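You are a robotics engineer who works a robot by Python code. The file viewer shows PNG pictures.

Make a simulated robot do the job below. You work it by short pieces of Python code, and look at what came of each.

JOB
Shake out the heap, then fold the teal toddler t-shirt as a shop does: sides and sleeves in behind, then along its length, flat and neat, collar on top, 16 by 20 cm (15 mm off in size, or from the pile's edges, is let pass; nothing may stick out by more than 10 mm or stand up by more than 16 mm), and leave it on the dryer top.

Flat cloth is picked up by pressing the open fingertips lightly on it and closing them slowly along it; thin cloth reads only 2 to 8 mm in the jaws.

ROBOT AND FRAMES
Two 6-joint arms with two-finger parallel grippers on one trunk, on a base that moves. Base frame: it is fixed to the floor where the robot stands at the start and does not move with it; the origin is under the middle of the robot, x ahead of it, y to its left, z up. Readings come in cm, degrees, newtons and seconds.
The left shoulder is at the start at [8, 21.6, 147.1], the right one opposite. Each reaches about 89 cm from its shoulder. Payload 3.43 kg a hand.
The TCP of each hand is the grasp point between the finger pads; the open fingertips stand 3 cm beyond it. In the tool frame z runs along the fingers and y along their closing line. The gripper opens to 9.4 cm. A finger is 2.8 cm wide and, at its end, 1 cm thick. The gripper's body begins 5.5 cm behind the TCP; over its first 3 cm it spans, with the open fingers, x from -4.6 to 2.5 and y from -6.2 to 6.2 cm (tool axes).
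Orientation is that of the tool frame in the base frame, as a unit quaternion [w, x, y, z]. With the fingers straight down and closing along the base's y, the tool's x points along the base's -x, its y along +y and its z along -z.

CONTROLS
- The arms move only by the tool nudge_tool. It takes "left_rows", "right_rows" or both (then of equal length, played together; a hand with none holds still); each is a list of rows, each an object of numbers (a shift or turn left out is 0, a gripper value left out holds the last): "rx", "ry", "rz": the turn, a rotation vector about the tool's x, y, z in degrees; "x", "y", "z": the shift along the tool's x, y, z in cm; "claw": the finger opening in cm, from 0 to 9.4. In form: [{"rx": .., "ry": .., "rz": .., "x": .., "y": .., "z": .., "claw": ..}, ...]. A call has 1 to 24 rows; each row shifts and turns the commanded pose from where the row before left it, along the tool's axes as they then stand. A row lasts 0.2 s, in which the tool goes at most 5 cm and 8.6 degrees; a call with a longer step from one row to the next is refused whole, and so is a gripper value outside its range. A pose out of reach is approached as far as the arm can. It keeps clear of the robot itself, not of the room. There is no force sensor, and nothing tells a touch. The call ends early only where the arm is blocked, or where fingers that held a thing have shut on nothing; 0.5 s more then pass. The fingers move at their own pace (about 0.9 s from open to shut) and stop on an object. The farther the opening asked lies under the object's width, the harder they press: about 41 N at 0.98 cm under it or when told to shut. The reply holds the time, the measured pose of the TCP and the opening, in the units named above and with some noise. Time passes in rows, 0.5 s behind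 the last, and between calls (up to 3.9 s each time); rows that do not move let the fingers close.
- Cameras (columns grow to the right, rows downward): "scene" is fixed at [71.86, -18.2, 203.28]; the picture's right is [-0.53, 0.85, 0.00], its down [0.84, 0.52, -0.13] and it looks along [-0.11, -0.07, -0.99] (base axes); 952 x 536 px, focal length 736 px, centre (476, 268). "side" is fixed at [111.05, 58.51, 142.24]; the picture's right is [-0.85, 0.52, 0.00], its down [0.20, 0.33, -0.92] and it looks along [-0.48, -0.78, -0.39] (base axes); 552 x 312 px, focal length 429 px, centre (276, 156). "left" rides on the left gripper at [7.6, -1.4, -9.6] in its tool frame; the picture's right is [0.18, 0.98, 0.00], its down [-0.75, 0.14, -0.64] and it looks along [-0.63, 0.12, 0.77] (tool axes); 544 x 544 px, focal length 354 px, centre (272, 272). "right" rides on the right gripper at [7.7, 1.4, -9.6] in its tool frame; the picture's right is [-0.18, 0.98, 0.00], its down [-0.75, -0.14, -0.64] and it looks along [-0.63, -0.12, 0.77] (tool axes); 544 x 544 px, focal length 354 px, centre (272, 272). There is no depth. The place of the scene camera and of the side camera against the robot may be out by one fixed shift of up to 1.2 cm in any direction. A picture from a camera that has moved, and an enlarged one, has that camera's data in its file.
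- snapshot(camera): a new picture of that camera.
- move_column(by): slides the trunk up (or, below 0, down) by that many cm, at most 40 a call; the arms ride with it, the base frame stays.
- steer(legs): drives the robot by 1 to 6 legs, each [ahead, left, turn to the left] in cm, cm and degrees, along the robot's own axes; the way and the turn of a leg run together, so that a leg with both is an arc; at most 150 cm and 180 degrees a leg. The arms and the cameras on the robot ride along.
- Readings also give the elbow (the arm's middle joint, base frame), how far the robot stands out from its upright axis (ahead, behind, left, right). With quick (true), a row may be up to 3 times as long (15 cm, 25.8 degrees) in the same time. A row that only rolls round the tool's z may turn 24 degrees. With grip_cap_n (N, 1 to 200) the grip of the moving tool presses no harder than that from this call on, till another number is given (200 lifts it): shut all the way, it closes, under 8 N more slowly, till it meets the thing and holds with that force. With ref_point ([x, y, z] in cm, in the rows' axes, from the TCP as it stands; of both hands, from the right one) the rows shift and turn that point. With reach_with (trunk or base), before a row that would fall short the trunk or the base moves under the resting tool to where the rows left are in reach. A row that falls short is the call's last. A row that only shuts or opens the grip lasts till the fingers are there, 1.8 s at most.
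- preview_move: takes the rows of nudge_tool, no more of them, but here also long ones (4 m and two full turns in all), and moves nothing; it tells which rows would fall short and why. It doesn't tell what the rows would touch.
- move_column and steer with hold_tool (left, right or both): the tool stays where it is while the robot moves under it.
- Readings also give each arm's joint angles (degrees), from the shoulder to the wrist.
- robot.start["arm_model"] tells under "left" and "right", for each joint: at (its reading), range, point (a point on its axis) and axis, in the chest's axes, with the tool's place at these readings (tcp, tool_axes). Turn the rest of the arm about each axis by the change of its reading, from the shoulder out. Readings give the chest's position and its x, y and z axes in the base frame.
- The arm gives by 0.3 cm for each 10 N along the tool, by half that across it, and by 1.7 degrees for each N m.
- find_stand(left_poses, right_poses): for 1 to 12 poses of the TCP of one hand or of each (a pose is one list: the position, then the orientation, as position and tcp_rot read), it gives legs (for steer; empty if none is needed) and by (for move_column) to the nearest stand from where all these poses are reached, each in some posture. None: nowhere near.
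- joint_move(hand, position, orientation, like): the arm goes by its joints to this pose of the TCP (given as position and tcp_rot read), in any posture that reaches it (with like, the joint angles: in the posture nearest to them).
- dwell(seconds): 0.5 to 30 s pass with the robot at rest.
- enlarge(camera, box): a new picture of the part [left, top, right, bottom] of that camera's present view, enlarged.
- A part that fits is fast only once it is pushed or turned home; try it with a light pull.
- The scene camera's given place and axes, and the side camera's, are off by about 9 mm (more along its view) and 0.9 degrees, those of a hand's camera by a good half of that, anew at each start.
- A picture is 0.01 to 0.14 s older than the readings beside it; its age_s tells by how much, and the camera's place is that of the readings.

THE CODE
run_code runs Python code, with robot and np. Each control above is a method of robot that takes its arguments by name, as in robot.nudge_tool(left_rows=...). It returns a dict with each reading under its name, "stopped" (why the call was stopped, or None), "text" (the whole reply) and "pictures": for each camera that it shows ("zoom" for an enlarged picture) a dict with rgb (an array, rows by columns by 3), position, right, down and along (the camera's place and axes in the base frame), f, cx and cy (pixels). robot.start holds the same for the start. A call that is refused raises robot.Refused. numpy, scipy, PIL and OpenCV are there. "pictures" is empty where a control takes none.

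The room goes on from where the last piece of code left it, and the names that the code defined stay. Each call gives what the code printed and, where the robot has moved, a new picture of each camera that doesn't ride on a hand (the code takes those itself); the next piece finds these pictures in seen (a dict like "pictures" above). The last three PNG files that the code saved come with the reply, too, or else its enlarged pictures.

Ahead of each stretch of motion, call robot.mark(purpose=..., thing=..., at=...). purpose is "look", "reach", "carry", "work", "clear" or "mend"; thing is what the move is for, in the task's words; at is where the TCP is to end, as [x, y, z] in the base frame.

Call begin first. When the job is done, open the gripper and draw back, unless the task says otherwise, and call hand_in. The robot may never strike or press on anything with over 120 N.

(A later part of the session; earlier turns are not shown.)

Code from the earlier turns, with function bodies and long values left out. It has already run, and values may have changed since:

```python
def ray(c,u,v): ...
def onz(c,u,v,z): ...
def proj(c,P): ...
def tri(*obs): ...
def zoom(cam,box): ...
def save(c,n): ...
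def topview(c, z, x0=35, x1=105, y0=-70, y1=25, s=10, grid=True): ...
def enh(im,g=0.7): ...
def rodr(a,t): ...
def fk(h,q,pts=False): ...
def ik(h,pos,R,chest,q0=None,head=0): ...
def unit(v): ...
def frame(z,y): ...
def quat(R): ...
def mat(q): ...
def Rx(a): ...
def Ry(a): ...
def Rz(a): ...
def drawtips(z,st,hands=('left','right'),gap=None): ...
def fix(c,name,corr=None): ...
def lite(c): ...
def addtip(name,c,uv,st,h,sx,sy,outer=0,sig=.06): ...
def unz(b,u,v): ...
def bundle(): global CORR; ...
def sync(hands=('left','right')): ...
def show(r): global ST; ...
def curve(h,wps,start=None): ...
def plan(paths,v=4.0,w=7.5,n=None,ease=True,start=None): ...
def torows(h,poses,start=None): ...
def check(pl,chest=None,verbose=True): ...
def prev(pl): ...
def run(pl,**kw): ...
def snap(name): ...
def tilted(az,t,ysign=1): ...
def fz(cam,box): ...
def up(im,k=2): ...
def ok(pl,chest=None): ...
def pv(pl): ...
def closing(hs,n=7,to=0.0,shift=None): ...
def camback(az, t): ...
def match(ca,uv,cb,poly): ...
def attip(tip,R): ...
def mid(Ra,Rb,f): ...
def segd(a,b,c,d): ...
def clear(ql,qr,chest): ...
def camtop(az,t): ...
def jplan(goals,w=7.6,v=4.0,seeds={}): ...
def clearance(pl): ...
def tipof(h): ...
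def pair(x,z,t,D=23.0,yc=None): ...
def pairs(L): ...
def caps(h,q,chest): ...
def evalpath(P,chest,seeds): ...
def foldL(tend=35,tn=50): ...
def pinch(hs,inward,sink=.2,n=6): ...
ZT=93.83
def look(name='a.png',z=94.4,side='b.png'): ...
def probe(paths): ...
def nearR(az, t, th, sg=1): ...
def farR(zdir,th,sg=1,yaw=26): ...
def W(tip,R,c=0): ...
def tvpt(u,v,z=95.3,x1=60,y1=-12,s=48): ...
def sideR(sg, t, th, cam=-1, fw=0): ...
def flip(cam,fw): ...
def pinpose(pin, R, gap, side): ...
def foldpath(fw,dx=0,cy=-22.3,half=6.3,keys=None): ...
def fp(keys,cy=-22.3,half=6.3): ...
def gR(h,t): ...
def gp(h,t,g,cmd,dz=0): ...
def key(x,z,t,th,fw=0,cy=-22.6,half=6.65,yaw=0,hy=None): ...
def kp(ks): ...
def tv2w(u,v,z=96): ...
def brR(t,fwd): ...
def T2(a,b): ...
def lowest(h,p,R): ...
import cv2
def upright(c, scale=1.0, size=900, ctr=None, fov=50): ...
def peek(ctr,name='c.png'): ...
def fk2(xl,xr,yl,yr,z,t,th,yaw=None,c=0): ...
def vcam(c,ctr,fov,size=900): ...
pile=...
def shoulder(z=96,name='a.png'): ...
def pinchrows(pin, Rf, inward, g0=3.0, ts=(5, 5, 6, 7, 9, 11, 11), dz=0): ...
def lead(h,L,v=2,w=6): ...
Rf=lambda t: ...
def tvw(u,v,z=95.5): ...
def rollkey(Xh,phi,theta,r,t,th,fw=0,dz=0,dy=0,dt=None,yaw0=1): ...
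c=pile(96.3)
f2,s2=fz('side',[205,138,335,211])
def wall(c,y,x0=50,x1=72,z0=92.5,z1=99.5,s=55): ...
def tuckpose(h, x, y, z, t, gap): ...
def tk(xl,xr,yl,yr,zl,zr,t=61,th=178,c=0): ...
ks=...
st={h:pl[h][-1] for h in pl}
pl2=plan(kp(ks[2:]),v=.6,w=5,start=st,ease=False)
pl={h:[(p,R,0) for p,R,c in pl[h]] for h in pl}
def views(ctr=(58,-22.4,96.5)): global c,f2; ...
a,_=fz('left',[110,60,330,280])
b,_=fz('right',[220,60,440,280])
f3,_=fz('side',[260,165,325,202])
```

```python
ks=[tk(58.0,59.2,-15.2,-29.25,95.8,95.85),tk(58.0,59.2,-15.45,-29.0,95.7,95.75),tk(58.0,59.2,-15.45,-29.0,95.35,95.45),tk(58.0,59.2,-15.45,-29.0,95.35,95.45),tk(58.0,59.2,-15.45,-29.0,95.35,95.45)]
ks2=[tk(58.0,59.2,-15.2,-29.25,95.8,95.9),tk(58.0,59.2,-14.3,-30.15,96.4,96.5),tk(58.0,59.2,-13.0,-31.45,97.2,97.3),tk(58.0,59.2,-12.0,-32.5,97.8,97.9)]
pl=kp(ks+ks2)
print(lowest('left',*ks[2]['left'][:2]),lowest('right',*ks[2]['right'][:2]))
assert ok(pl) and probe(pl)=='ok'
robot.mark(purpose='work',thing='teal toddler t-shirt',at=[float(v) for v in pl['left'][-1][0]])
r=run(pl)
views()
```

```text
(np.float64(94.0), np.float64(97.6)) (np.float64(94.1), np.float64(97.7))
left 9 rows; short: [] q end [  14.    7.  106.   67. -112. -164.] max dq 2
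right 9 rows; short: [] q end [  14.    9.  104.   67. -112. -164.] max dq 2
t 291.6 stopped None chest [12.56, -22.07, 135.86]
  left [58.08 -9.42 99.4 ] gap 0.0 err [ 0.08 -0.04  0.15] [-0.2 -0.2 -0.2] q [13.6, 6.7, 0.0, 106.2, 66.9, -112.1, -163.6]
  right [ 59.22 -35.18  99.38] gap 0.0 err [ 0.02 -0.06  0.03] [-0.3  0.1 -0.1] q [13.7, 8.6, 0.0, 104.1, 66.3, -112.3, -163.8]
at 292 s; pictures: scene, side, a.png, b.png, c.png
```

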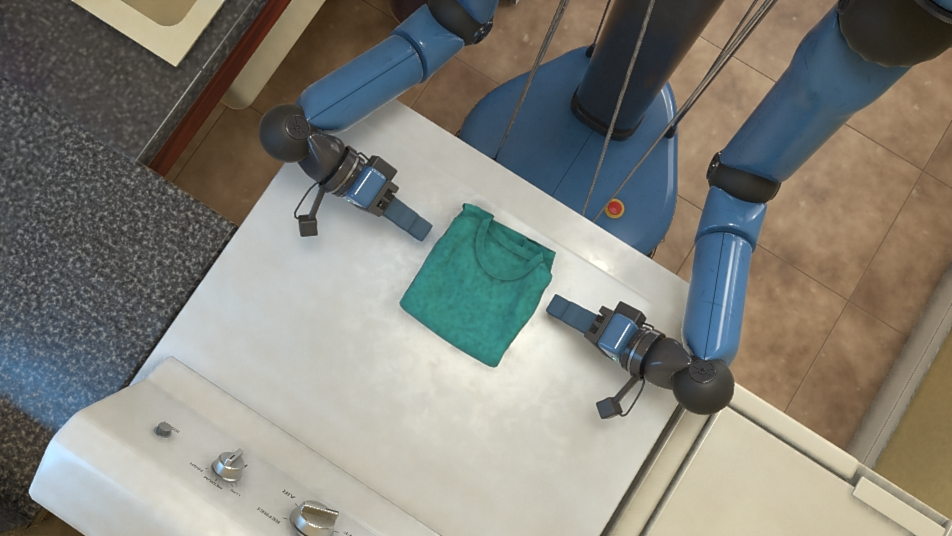

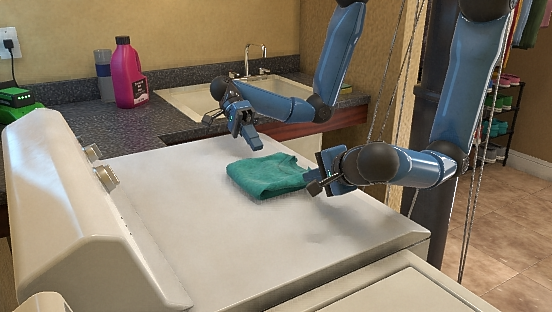

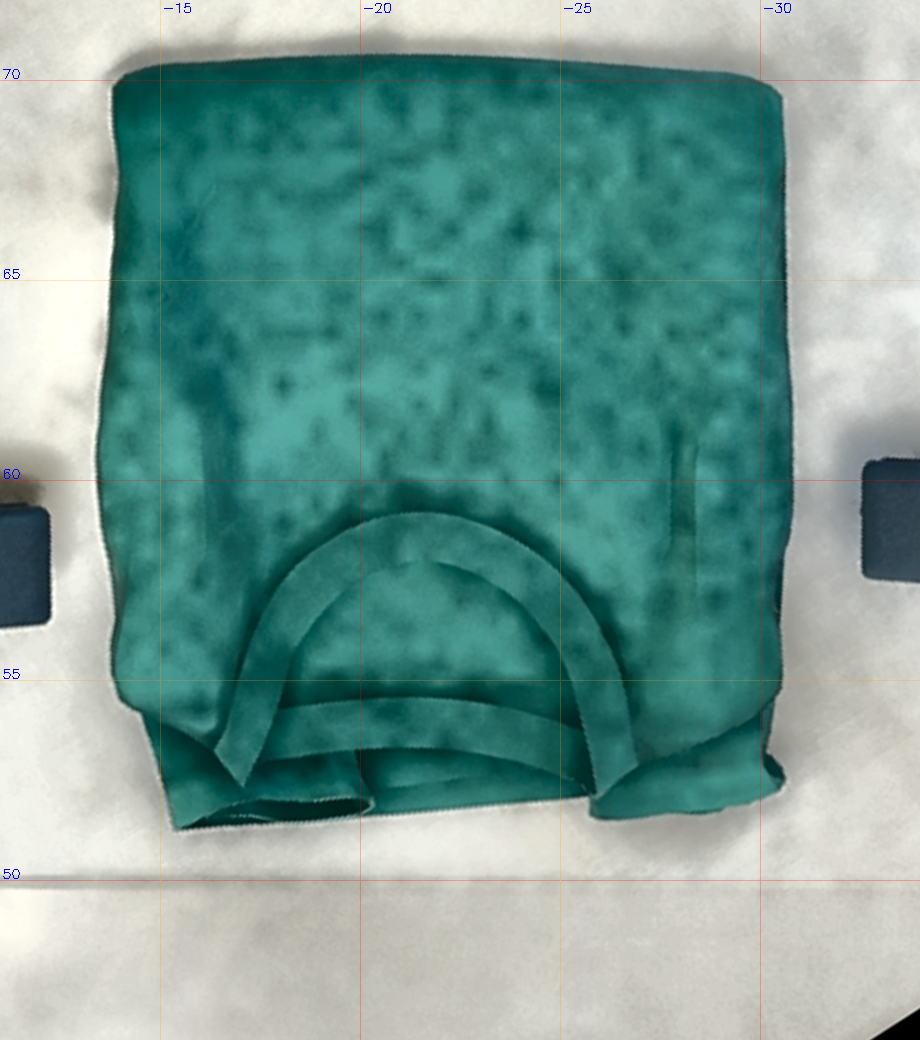

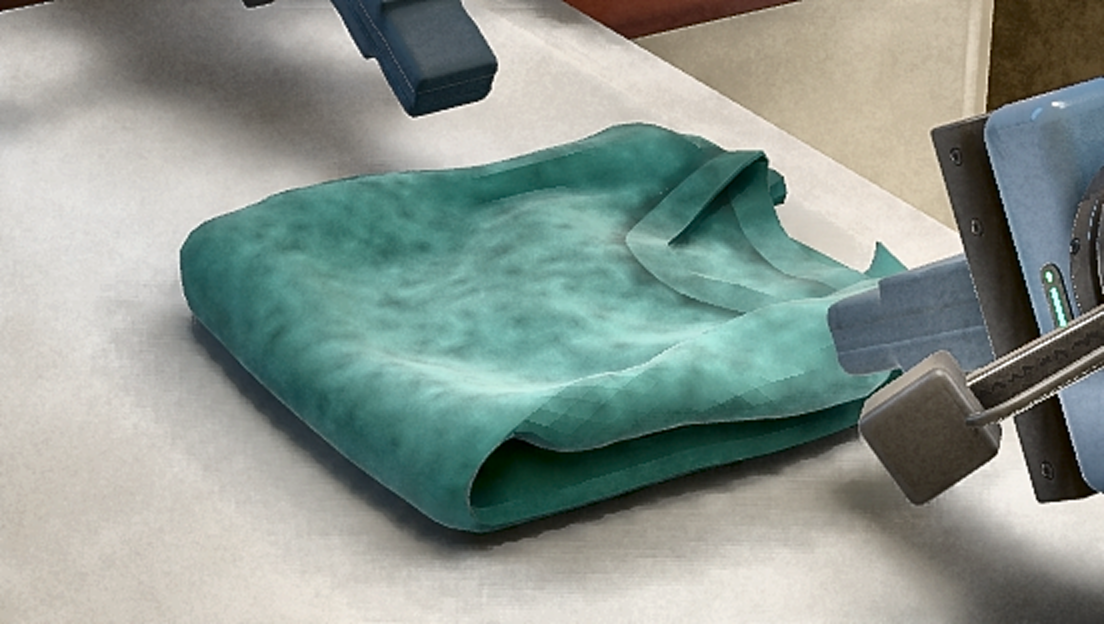

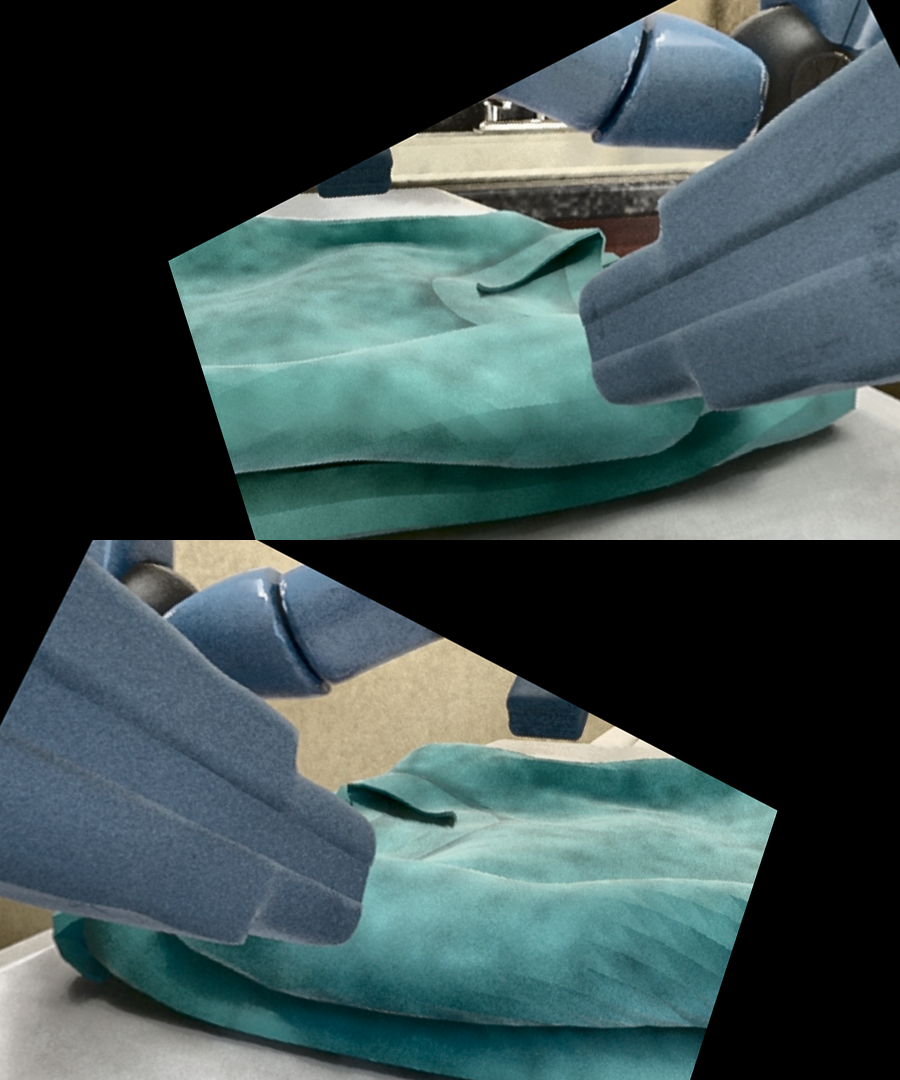

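```python
from scipy import ndimage as ndi
def sweep(ca,cb,x0=50,x1=72,y0=-32,y1=-12,s=10,zs=np.arange(94.2,98.6,.1),sig=.7):
    sc=[]
    for z in zs:
        A=topview(ca,z,x0,x1,y0,y1,s,False)[...,1].astype(np.float32);B=topview(cb,z,x0,x1,y0,y1,s,False)[...,1].astype(np.float32)
        g=lambda I,k:cv2.GaussianBlur(I,(0,0),k*s)
        A=np.log(A+5);B=np.log(B+5)
        A=g(A,.12)-g(A,.5);B=g(B,.12)-g(B,.5)
        A=A/np.sqrt(g(A*A,.5)+1e-6);B=B/np.sqrt(g(B*B,.5)+1e-6)
        sc.append(g(A*B,sig)/np.sqrt(g(A*A,sig)*g(B*B,sig)+1e-9))
    sc=np.array(sc);return zs[sc.argmax(0)],sc.max(0)
def hmap(ca,cb,thr=.45):
    Z,S=sweep(ca,cb)
    ys=np.arange(-14,-31,-1)
    print('     '+' '.join('%4d'%y for y in ys))
    for x in range(70,51,-1):
        print('%4d '%x+' '.join(('%4.1f'%(Z[int((72-x)*10),int((-12-y)*10)]-ZT) if S[int((72-x)*10),int((-12-y)*10)]>thr else '   .') for y in ys))
    return Z,S
Z,S=hmap(c,f2)
```

```text
-14  -15  -16  -17  -18  -19  -20  -21  -22  -23  -24  -25  -26  -27  -28  -29  -30
  70    .    .    .    .    .    .    .    .    .    .    .    .    .  0.4  0.4  1.6  2.1
  69    .    .    .    .    .  2.6  2.5  2.4  2.4  2.4    .  2.8  2.9  3.0  3.1  2.2  2.7
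  68    .    .  3.1    .    .  2.7    .    .    .    .    .    .    .  3.0  3.2    .  2.8
  67    .    .    .    .    .    .    .  2.1  2.1  2.1  2.1    .    .    .  3.2    .  2.9
  66  4.1    .    .    .    .  2.0  2.1  2.1  2.1  2.1  2.1  2.1  2.3    .    .    .  3.0
  65  4.1    .    .    .  2.1  2.1  2.2  2.2  2.2  2.2  2.1  2.1  2.2  2.3    .  3.3    .
  64  1.6    .    .    .  2.1  2.2  2.3  2.4  2.4    .  2.2  2.1  2.1  2.3    .  3.3    .
  63  1.5    .    .    .  2.2  2.2  2.4  2.5  2.5  2.5  2.5  4.3  2.2  2.3    .  3.2    .
  62  1.4    .    .    .  2.2  2.2  2.3  2.5  2.5  2.6  2.5  2.5  1.7  2.4  2.5    .    .
  61    .  3.3    .    .    .  2.1  2.2  2.3  2.5  2.6  2.6  2.6  1.7  2.5  2.6    .    .
  60    .  3.2  3.2    .    .  2.0  2.1  2.2  2.5  2.5  2.6  2.6  2.6  2.6  2.6  3.5    .
  59    .    .  3.2    .  2.0  2.0  2.1  2.2  2.4  2.4  2.4  1.7  2.5  2.5  2.5  3.5  1.2
  58  0.8    .    .    .    .  2.0  2.0  2.6  2.5  2.4  2.0  1.9  1.8  2.4    .    .  1.2
  57    .    .    .    .    .    .    .  2.7  2.6    .  3.7  1.8  1.8  2.2    .    .  2.3
  56    .    .    .    .    .    .    .  1.1  1.0  1.4  1.4  1.6  1.9  2.1    .    .  2.4
  55    .    .    .    .    .  2.4  2.5  1.1  1.0  1.0  1.1  1.7  2.0  2.3  2.5    .  2.6
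  54  3.4    .    .    .    .  2.4  2.4  1.1  1.0  1.0  1.0  2.1  2.3  2.4  2.4  2.6  2.7
  53    .    .    .    .    .    .    .    .  1.0    .  4.7    .  2.5  2.5  2.5    .    .
  52    .    .    .    .    .  4.0    .    .    .    .    .    .  0.9    .    .    .  1.8
at 292 s; pictures: none, as the robot has not moved
```

```python
a,_=fz('left',[160,0,420,260]);b,_=fz('right',[124,0,384,260])
kw=dict(x0=50,x1=72,z0=94.5,z1=99)
save(np.vstack([wall(b,-15.6,**kw),wall(a,-15.6,**kw),wall(a,-28.8,**kw),wall(b,-28.8,**kw),wall(f2,-28.8,**kw)]),'a.png')
```

```text
at 292 s; pictures: a.png
```

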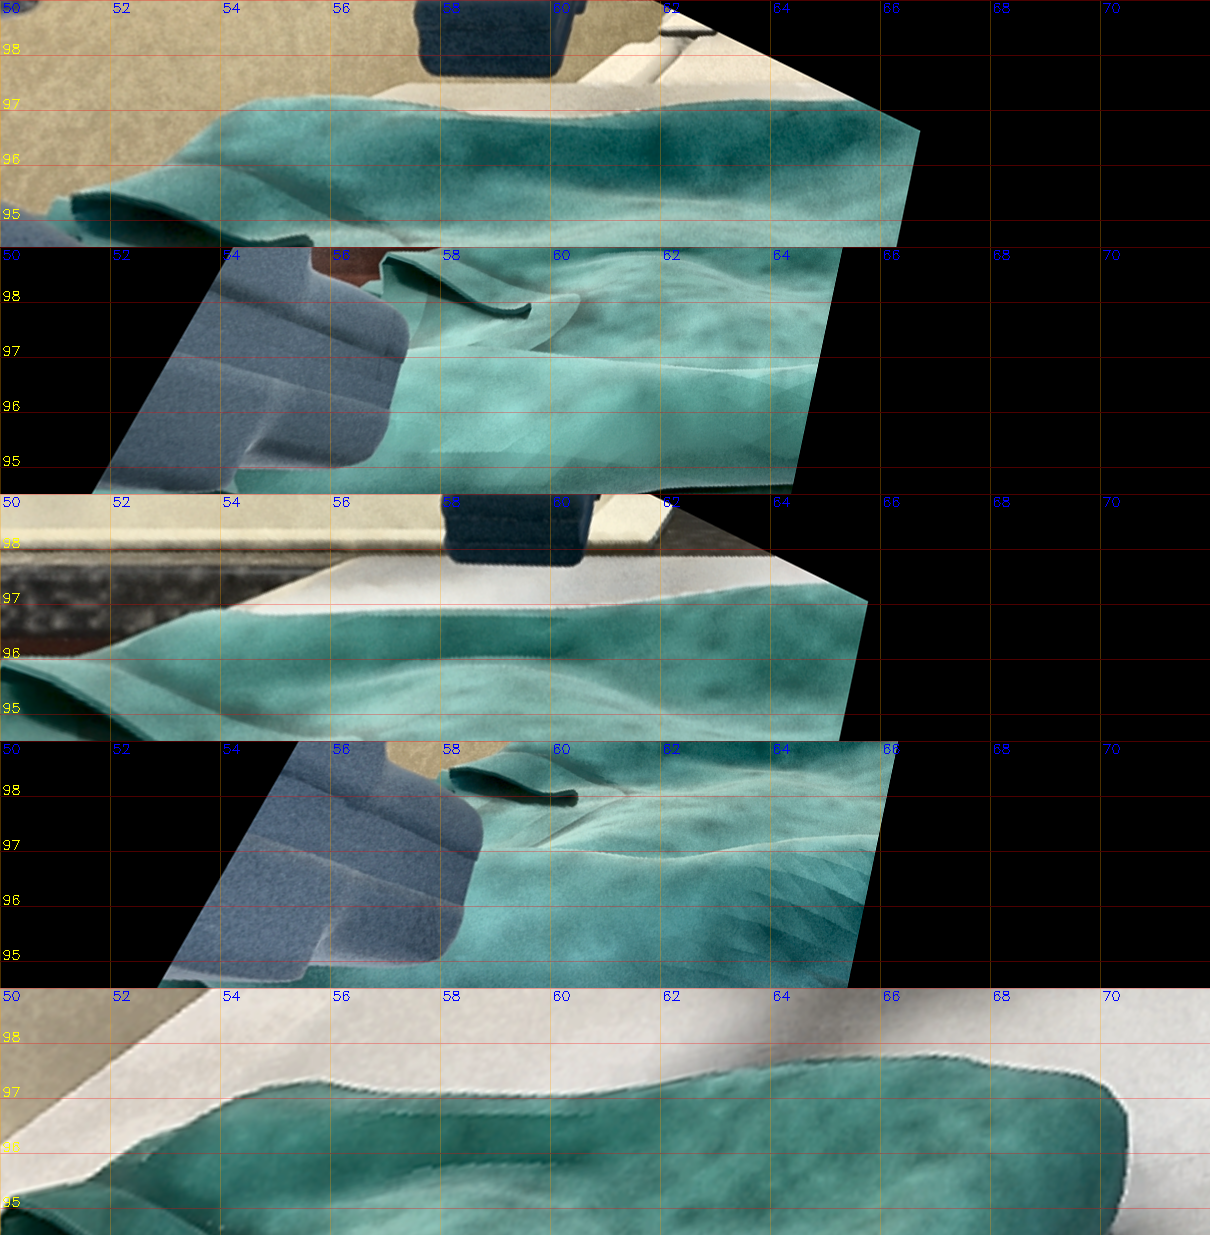

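```python
def tuckrows(xl,xr,yl,yr,zl=95.4,zr=95.5):
    # yl,yr: deepest place of the tip's middle
    prof=[(2.5,1.65),(1.9,1.3),(1.3,.95),(.75,.6),(.3,.42),(0,.33),(0,0),(0,0),(0,0),(.25,.45),(1.15,1.05),(2.3,1.85)]
    return [tk(xl,xr,yl+d,yr-d,zl+u,zr+u) for d,u in prof]
ks=[tk(59.6,60.6,-12.0,-32.5,97.6,97.7),tk(61.1,61.9,-12.3,-32.2,97.35,97.45)]+tuckrows(61.5,62.3,-15.35,-29.15)+[tk(62.2,62.9,-12.2,-32.3,97.9,98.0)]
pl=kp(ks)
assert ok(pl) and probe(pl)=='ok'
robot.mark(purpose='work',thing='teal toddler t-shirt',at=[float(v) for v in pl['left'][-1][0]])
r=run(pl)
views((62,-22.4,96.5))
```

```text
left 15 rows; short: [] q end [  12.   13.   98.   66. -110. -165.] max dq 3
right 15 rows; short: [] q end [  12.   14.   97.   66. -110. -165.] max dq 3
t 295.0 stopped None chest [12.62, -22.08, 135.86]
  left [62.34 -9.6  99.54] gap 0.0 err [ 0.14 -0.02  0.19] [-0.2 -0.2 -0.2] q [12.0, 13.0, 0.0, 98.2, 66.0, -110.2, -164.7]
  right [ 62.97 -34.98  99.49] gap 0.0 err [ 0.07 -0.06  0.04] [-0.3  0.1  0.1] q [12.3, 14.1, 0.0, 96.9, 65.4, -110.4, -164.9]
at 295 s; pictures: scene, side, a.png, b.png, c.png
```

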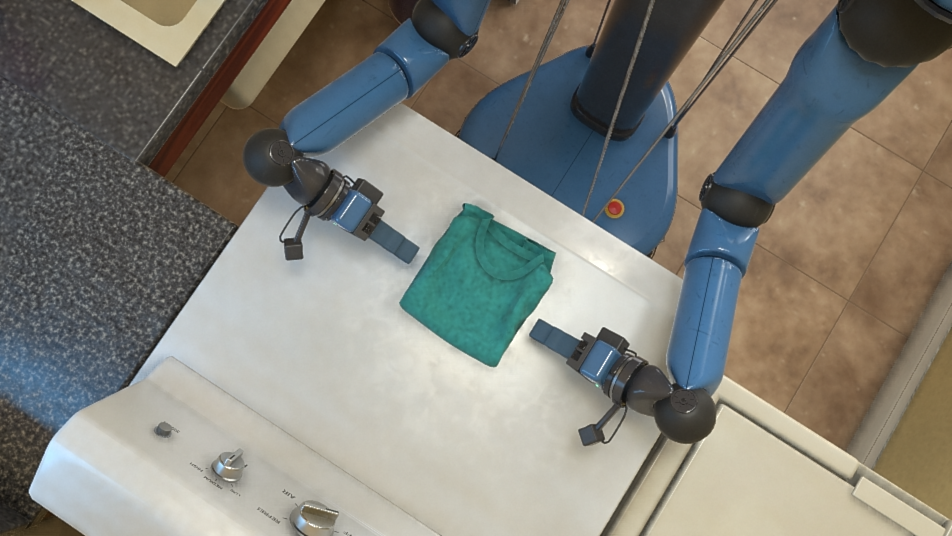

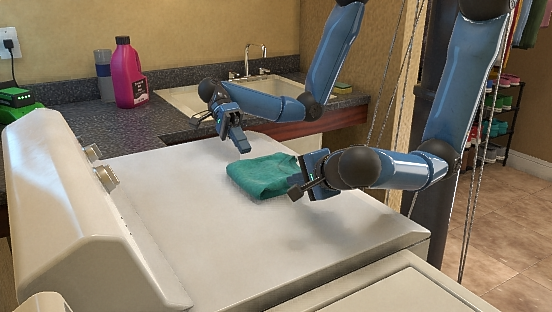

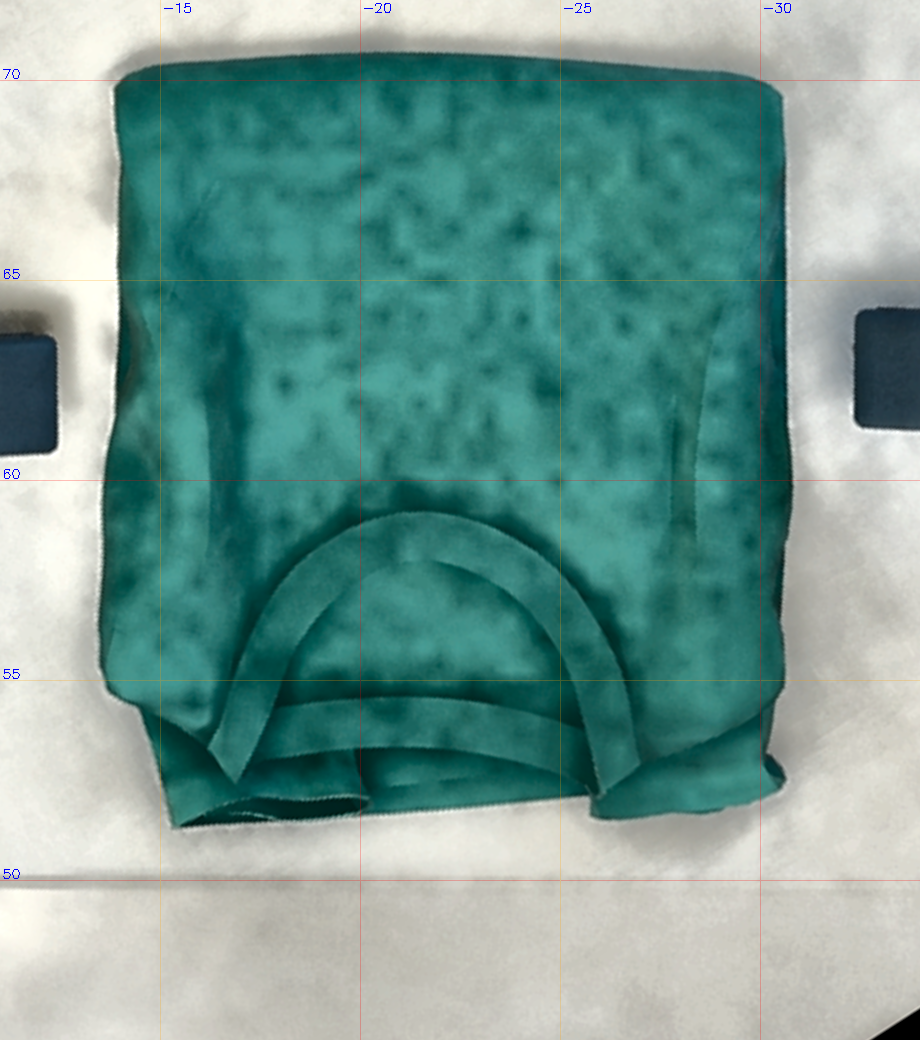

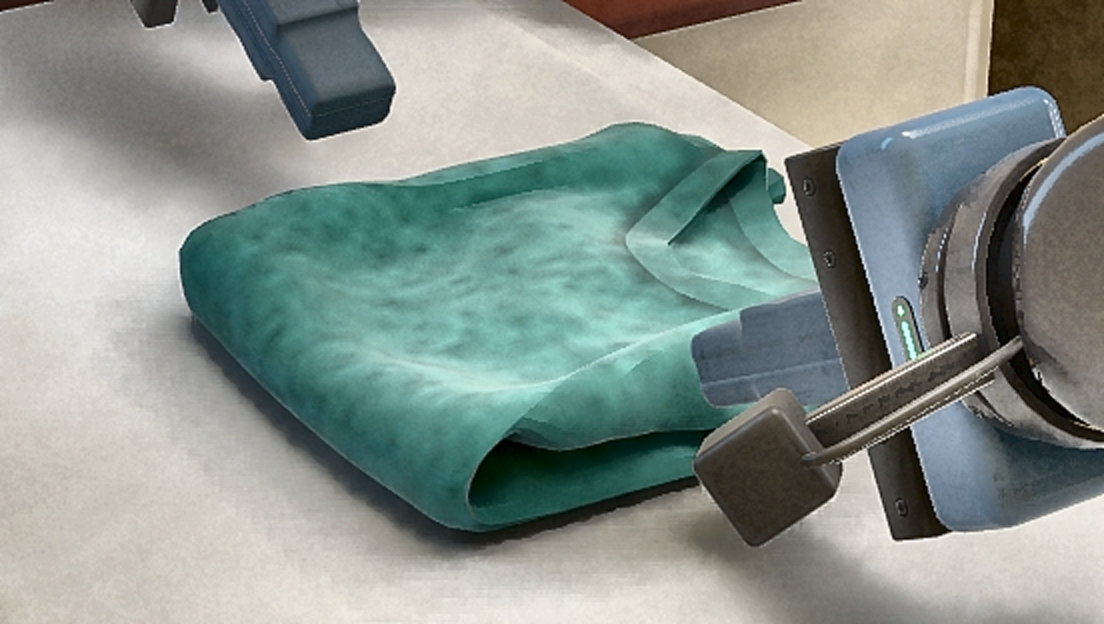

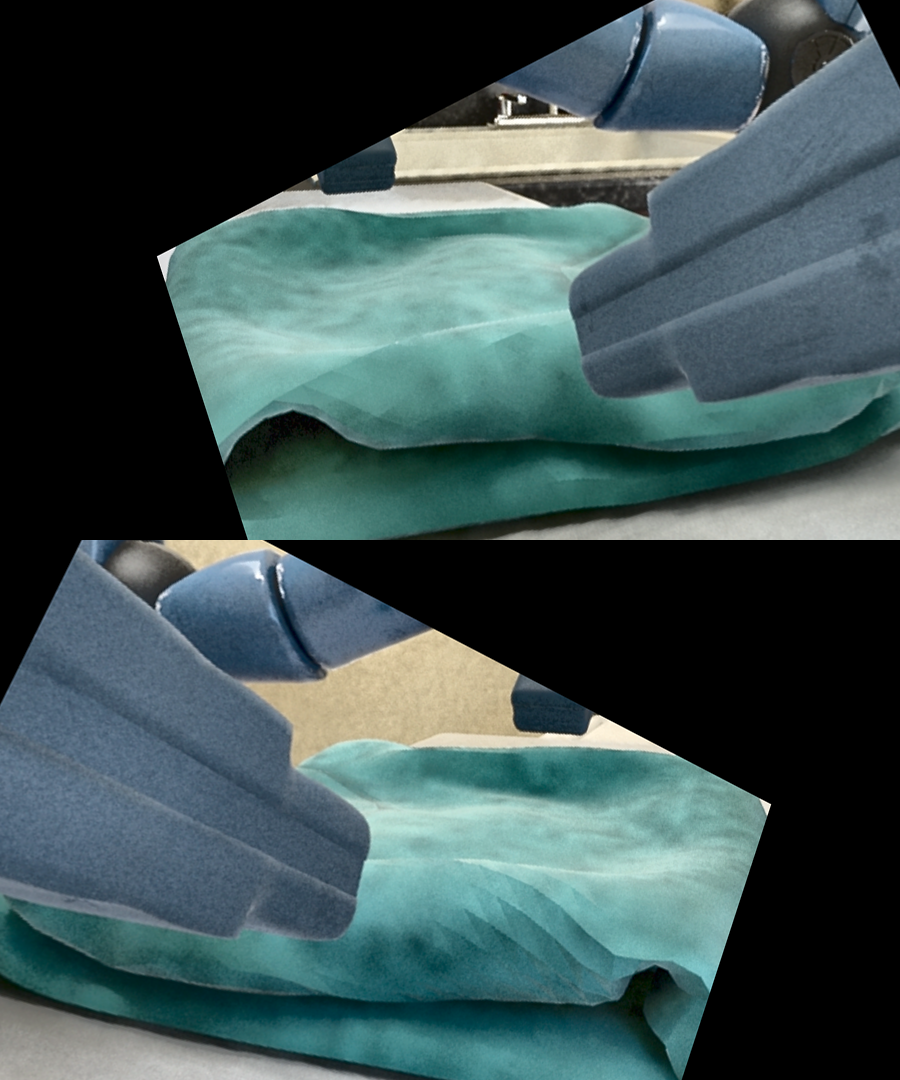

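```python
way=[tk(64.8,65.0,-13.2,-31.3,98.9,99.1,t=58),tk(67.4,67.2,-15.1,-29.4,98.7,98.9,t=54)]
p1=plan(kp(way),v=2.2,w=5,ease=False)
def pat(xl,xr,yl,yr,zl,zr,t,top=98.6,dy=.3):
    return [tk(xl,xr,yl+dy*f,yr-dy*f,zl+(top-zl)*f,zr+(top-zl)*f,t=t) for f in (.6,.3,.1,0,0,0,.3,.75,1.05)]
p2=kp(pat(67.9,67.7,-15.6,-28.9,95.85,96.0,54))
pl={h:p1[h]+p2[h] for h in p1}
assert ok(pl) and probe(pl)=='ok'
print(clearance(pl))
robot.mark(purpose='work',thing='teal toddler t-shirt',at=[float(v) for v in pl['left'][-1][0]])
r=run(pl)
views((64,-22.4,96.5))
```

```text
left 12 rows; short: [] q end [   5.   22.   91.   58. -107. -162.] max dq 3
right 12 rows; short: [] q end [   6.   21.   92.   58. -108. -162.] max dq 3
[16.6, 14.6, 11.9, 11.3, 11.1, 11.0, 10.9, 10.9, 10.9, 11.1, 11.4, 11.6]
t 297.9 stopped None chest [12.56, -22.07, 135.86]
  left [ 68.02 -12.87 100.67] gap 0.0 err [ 0.12 -0.01  0.17] [-0.3 -0.1  0.1] q [5.2, 21.9, 0.0, 91.1, 57.8, -107.1, -162.0]
  right [ 67.71 -31.67 100.63] gap 0.0 err [ 0.01 -0.03 -0.02] [-0.1 -0.2  0.1] q [5.6, 21.5, 0.0, 91.9, 57.6, -107.7, -162.2]
at 298 s; pictures: scene, side, a.png, b.png, c.png
```

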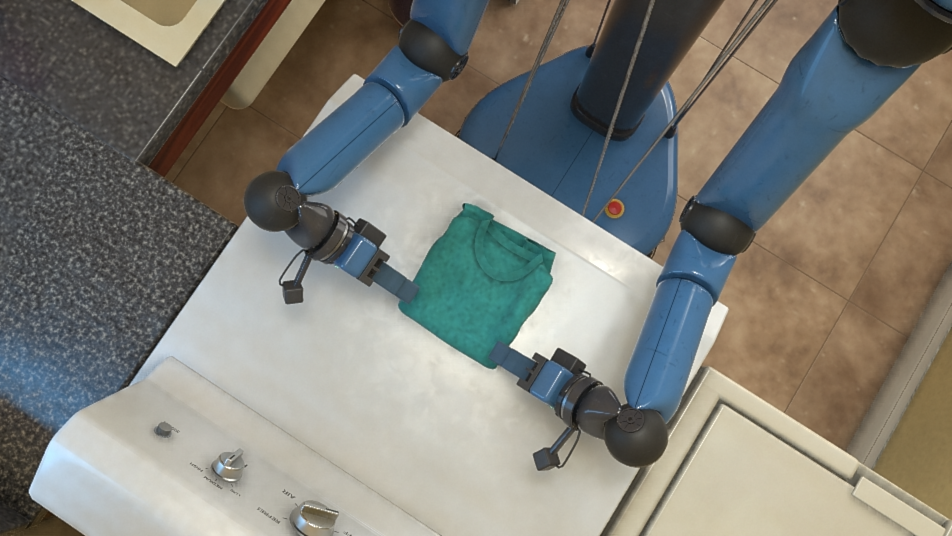

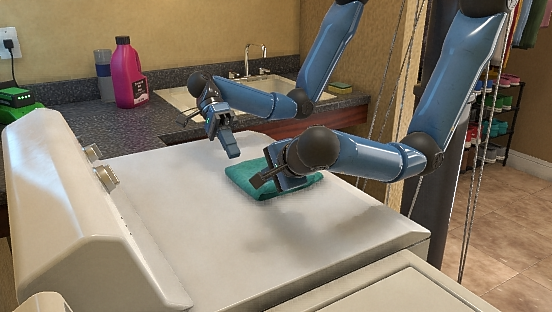

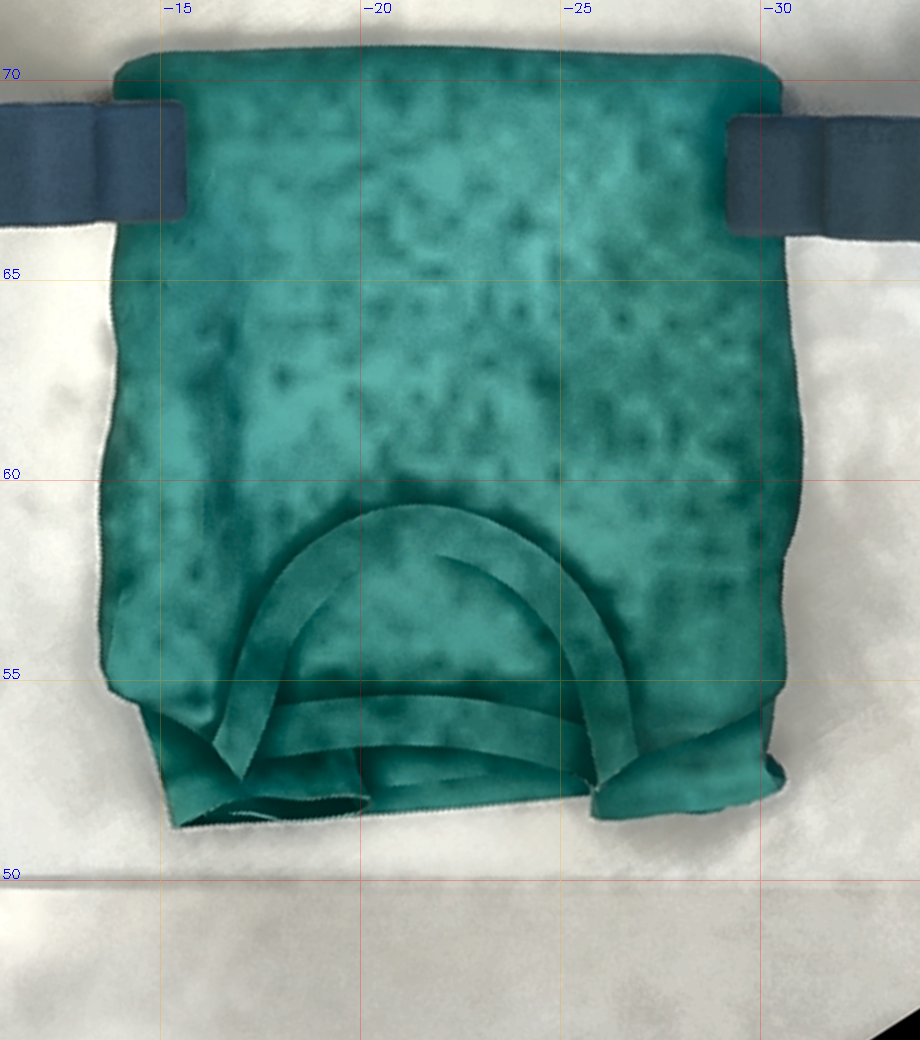

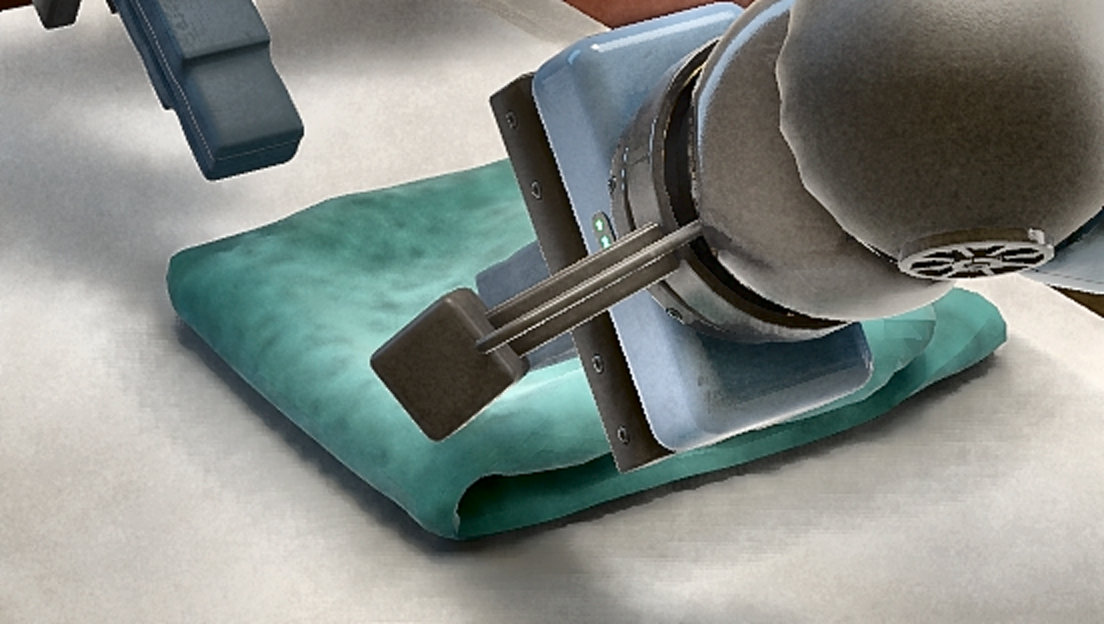

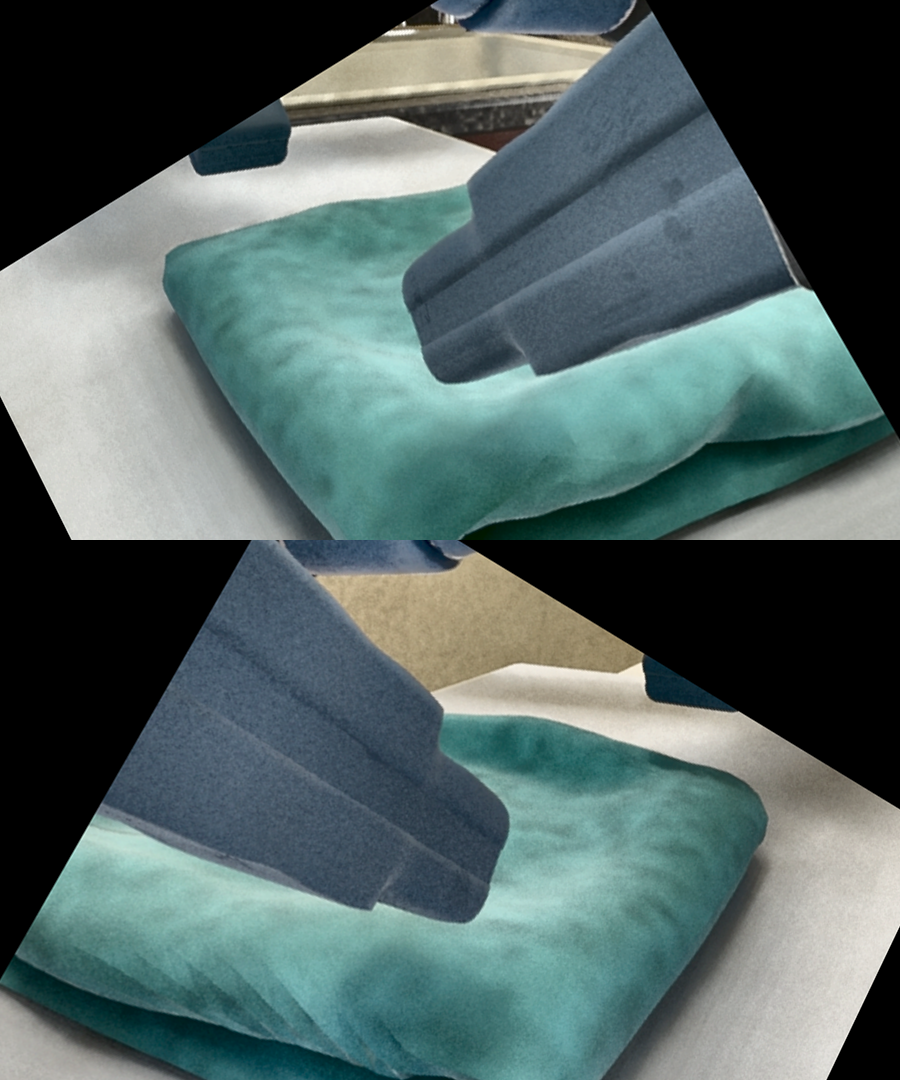

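```python
XL,XR,YL,YR=57.2,60.7,-15.6,-28.95
way=[tk(63.5,65.2,-13.0,-31.6,99.0,99.1,t=57),tk(58.6,61.8,-12.0,-32.6,97.6,97.7,t=61),tk(XL,XR,YL+3.1,YR-3.1,96.6,96.7)]
p1=plan(kp(way),v=2.4,w=5,ease=False)
prof=[(2.4,.8),(1.8,.6),(1.2,.48),(.6,.4),(0,.33),(0,0)]
p2=kp([tk(XL,XR,YL+d,YR-d,95.38+u,95.48+u) for d,u in prof])
pl={h:p1[h]+p2[h] for h in p1}
assert ok(pl) and probe(pl)=='ok'
print(clearance(pl))
robot.mark(purpose='work',thing='teal toddler t-shirt',at=[float(v) for v in pl['left'][-1][0]])
r=run(pl)
views((59,-22.4,96.5))
```

```text
left 12 rows; short: [] q end [   8.    3.  106.   64. -106. -165.] max dq 3
right 12 rows; short: [] q end [   8.    9.   99.   64. -106. -166.] max dq 2
[13.8, 15.7, 17.0, 18.0, 18.6, 17.6, 16.2, 15.0, 13.8, 12.7, 11.5, 11.5]
t 300.8 stopped None chest [12.53, -22.07, 135.86]
  left [ 57.32 -13.01  96.97] gap 0.0 err [ 0.12 -0.03  0.14] [-0.3  0.  -0. ] q [8.5, 3.6, 0.0, 105.5, 64.6, -106.2, -165.0]
  right [ 60.69 -31.58  97.06] gap 0.0 err [-0.01 -0.01  0.13] [-0.3 -0.1 -0. ] q [8.2, 8.9, 0.0, 99.5, 63.7, -105.8, -165.8]
at 302 s; pictures: scene, side, a.png, b.png, c.png
```

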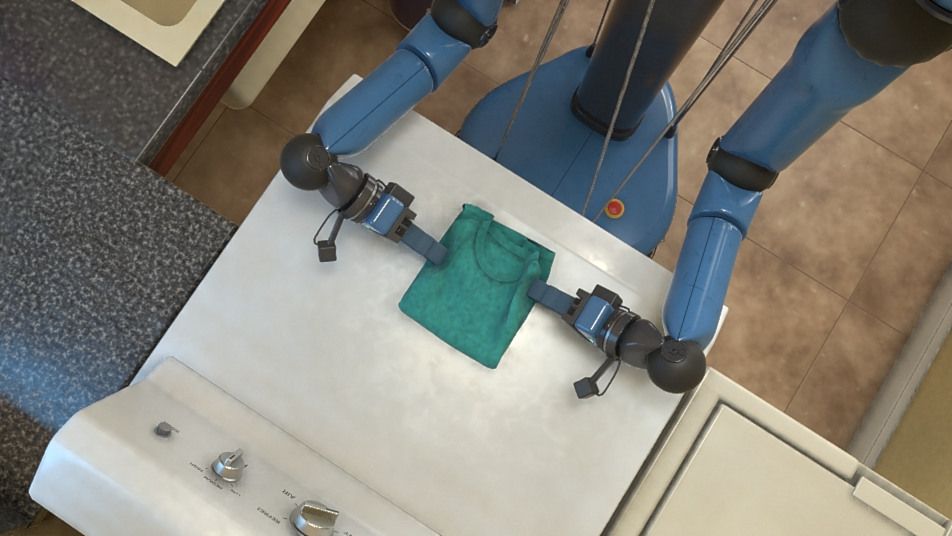

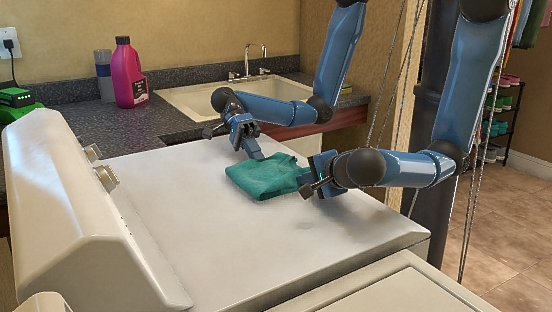

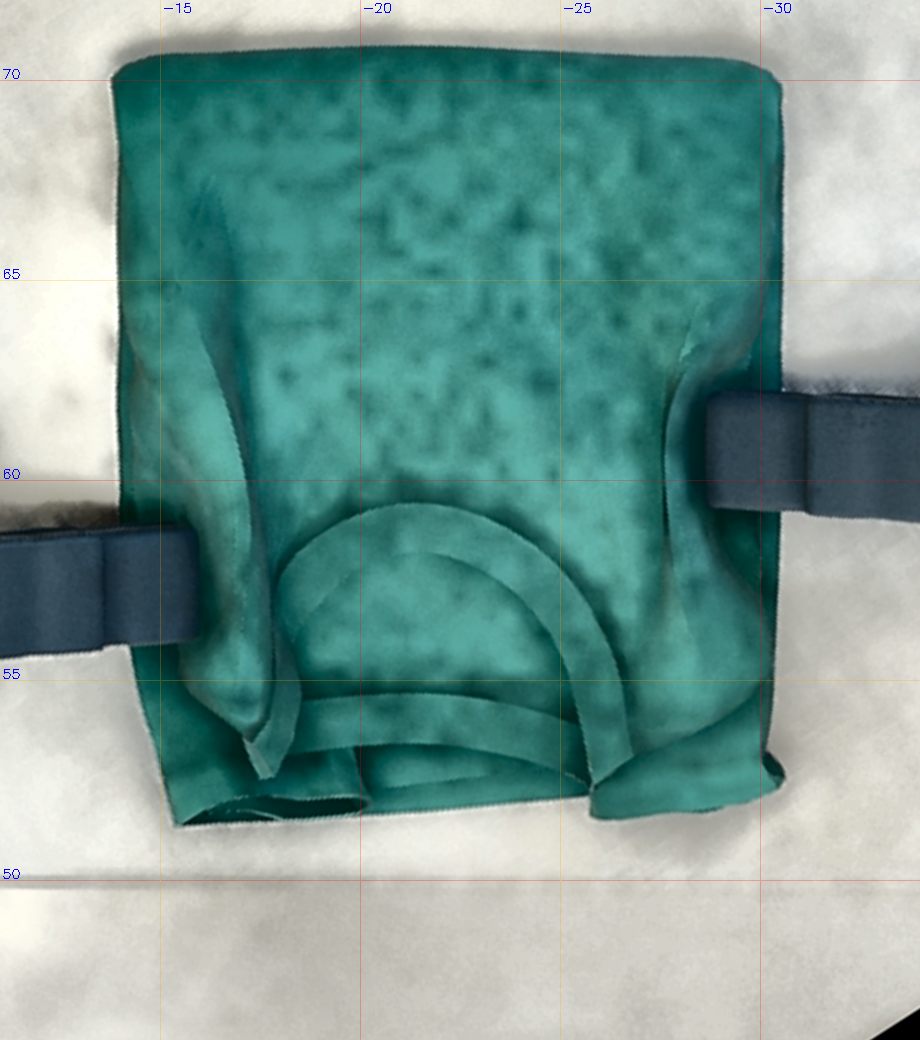

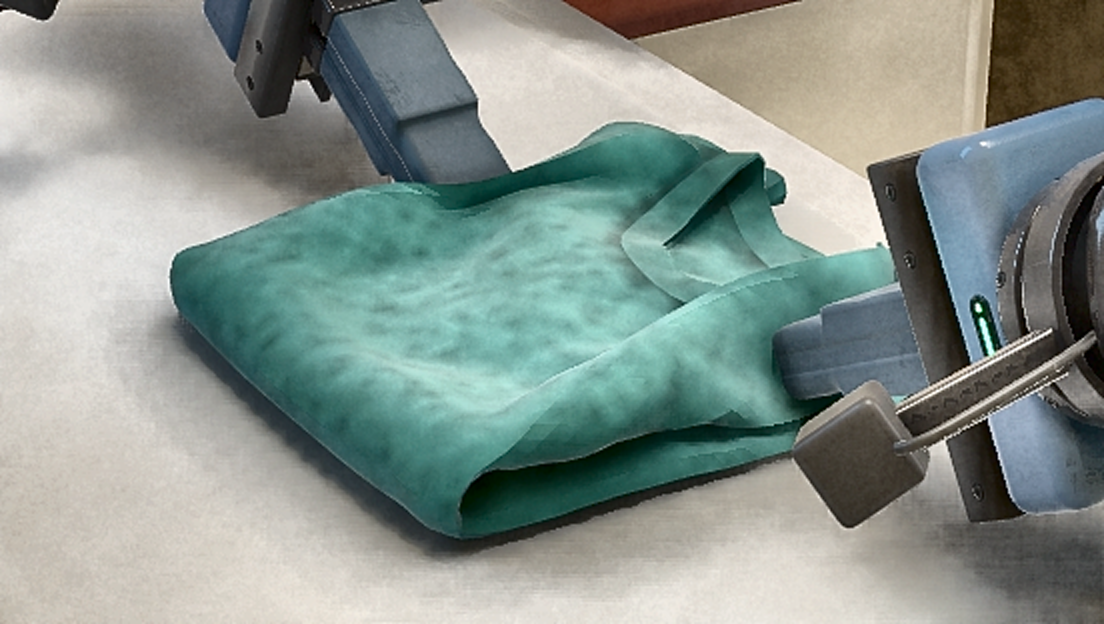

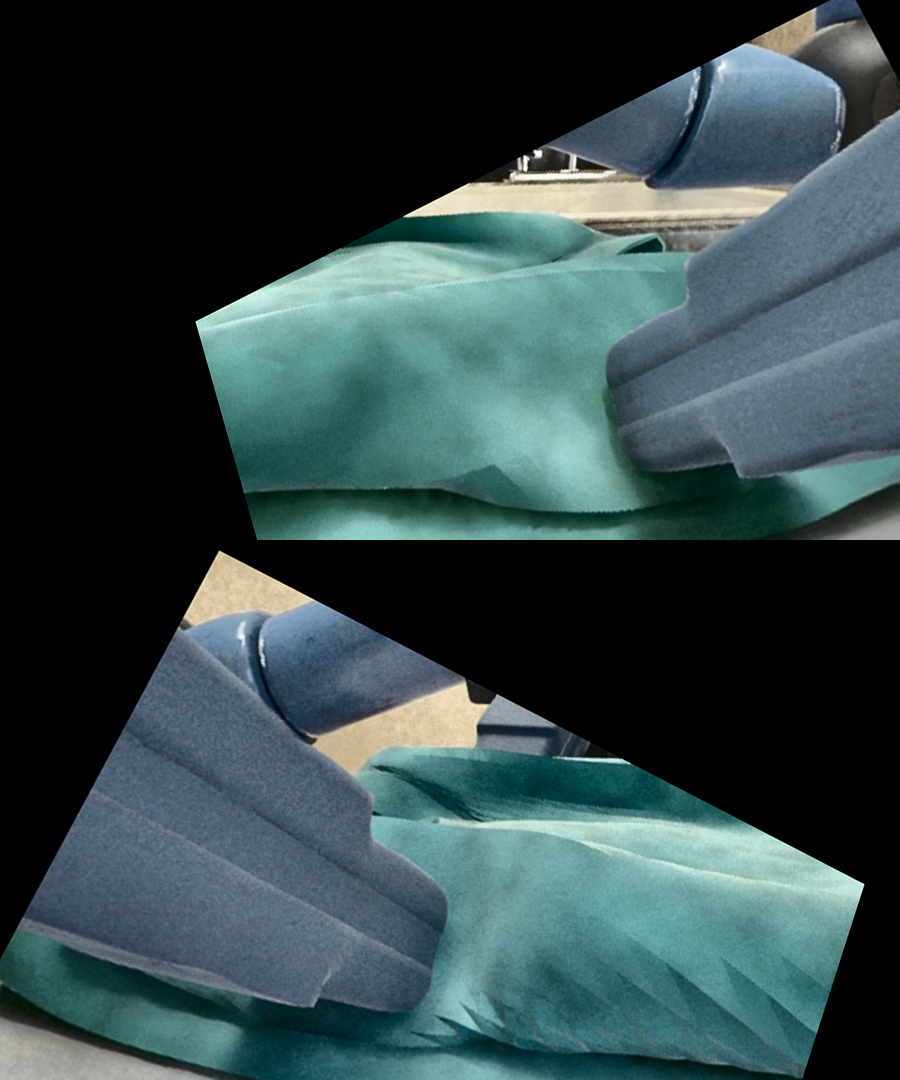

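```python
prof=[(.1,.45),(.7,1.1),(1.8,1.85),(3.2,2.45),(4.0,2.7)]
pl=kp([tk(XL+.25*i,XR,YL+d,YR-d,95.38+u,95.48+u) for i,(d,u) in enumerate(prof)])
assert ok(pl) and probe(pl)=='ok'
robot.mark(purpose='clear',thing='teal toddler t-shirt',at=[float(v) for v in pl['left'][-1][0]])
r=run(pl)
views((59,-22.4,96.5))
```

```text
left 5 rows; short: [] q end [  14.    7.  106.   67. -113. -163.] max dq 2
right 5 rows; short: [] q end [  14.   11.  101.   66. -112. -164.] max dq 2
t 303.3 stopped None chest [12.57, -22.07, 135.86]
  left [58.33 -8.96 99.71] gap 0.0 err [0.13 0.02 0.18] [-0.3 -0.2  0.1] q [14.2, 7.4, 0.0, 106.0, 67.3, -112.7, -163.3]
  right [ 60.66 -35.57  99.71] gap 0.0 err [-0.04  0.    0.08] [-0.3 -0.1 -0. ] q [13.8, 11.0, 0.0, 101.6, 66.2, -112.2, -164.0]
at 303 s; pictures: scene, side, a.png, b.png, c.png
```

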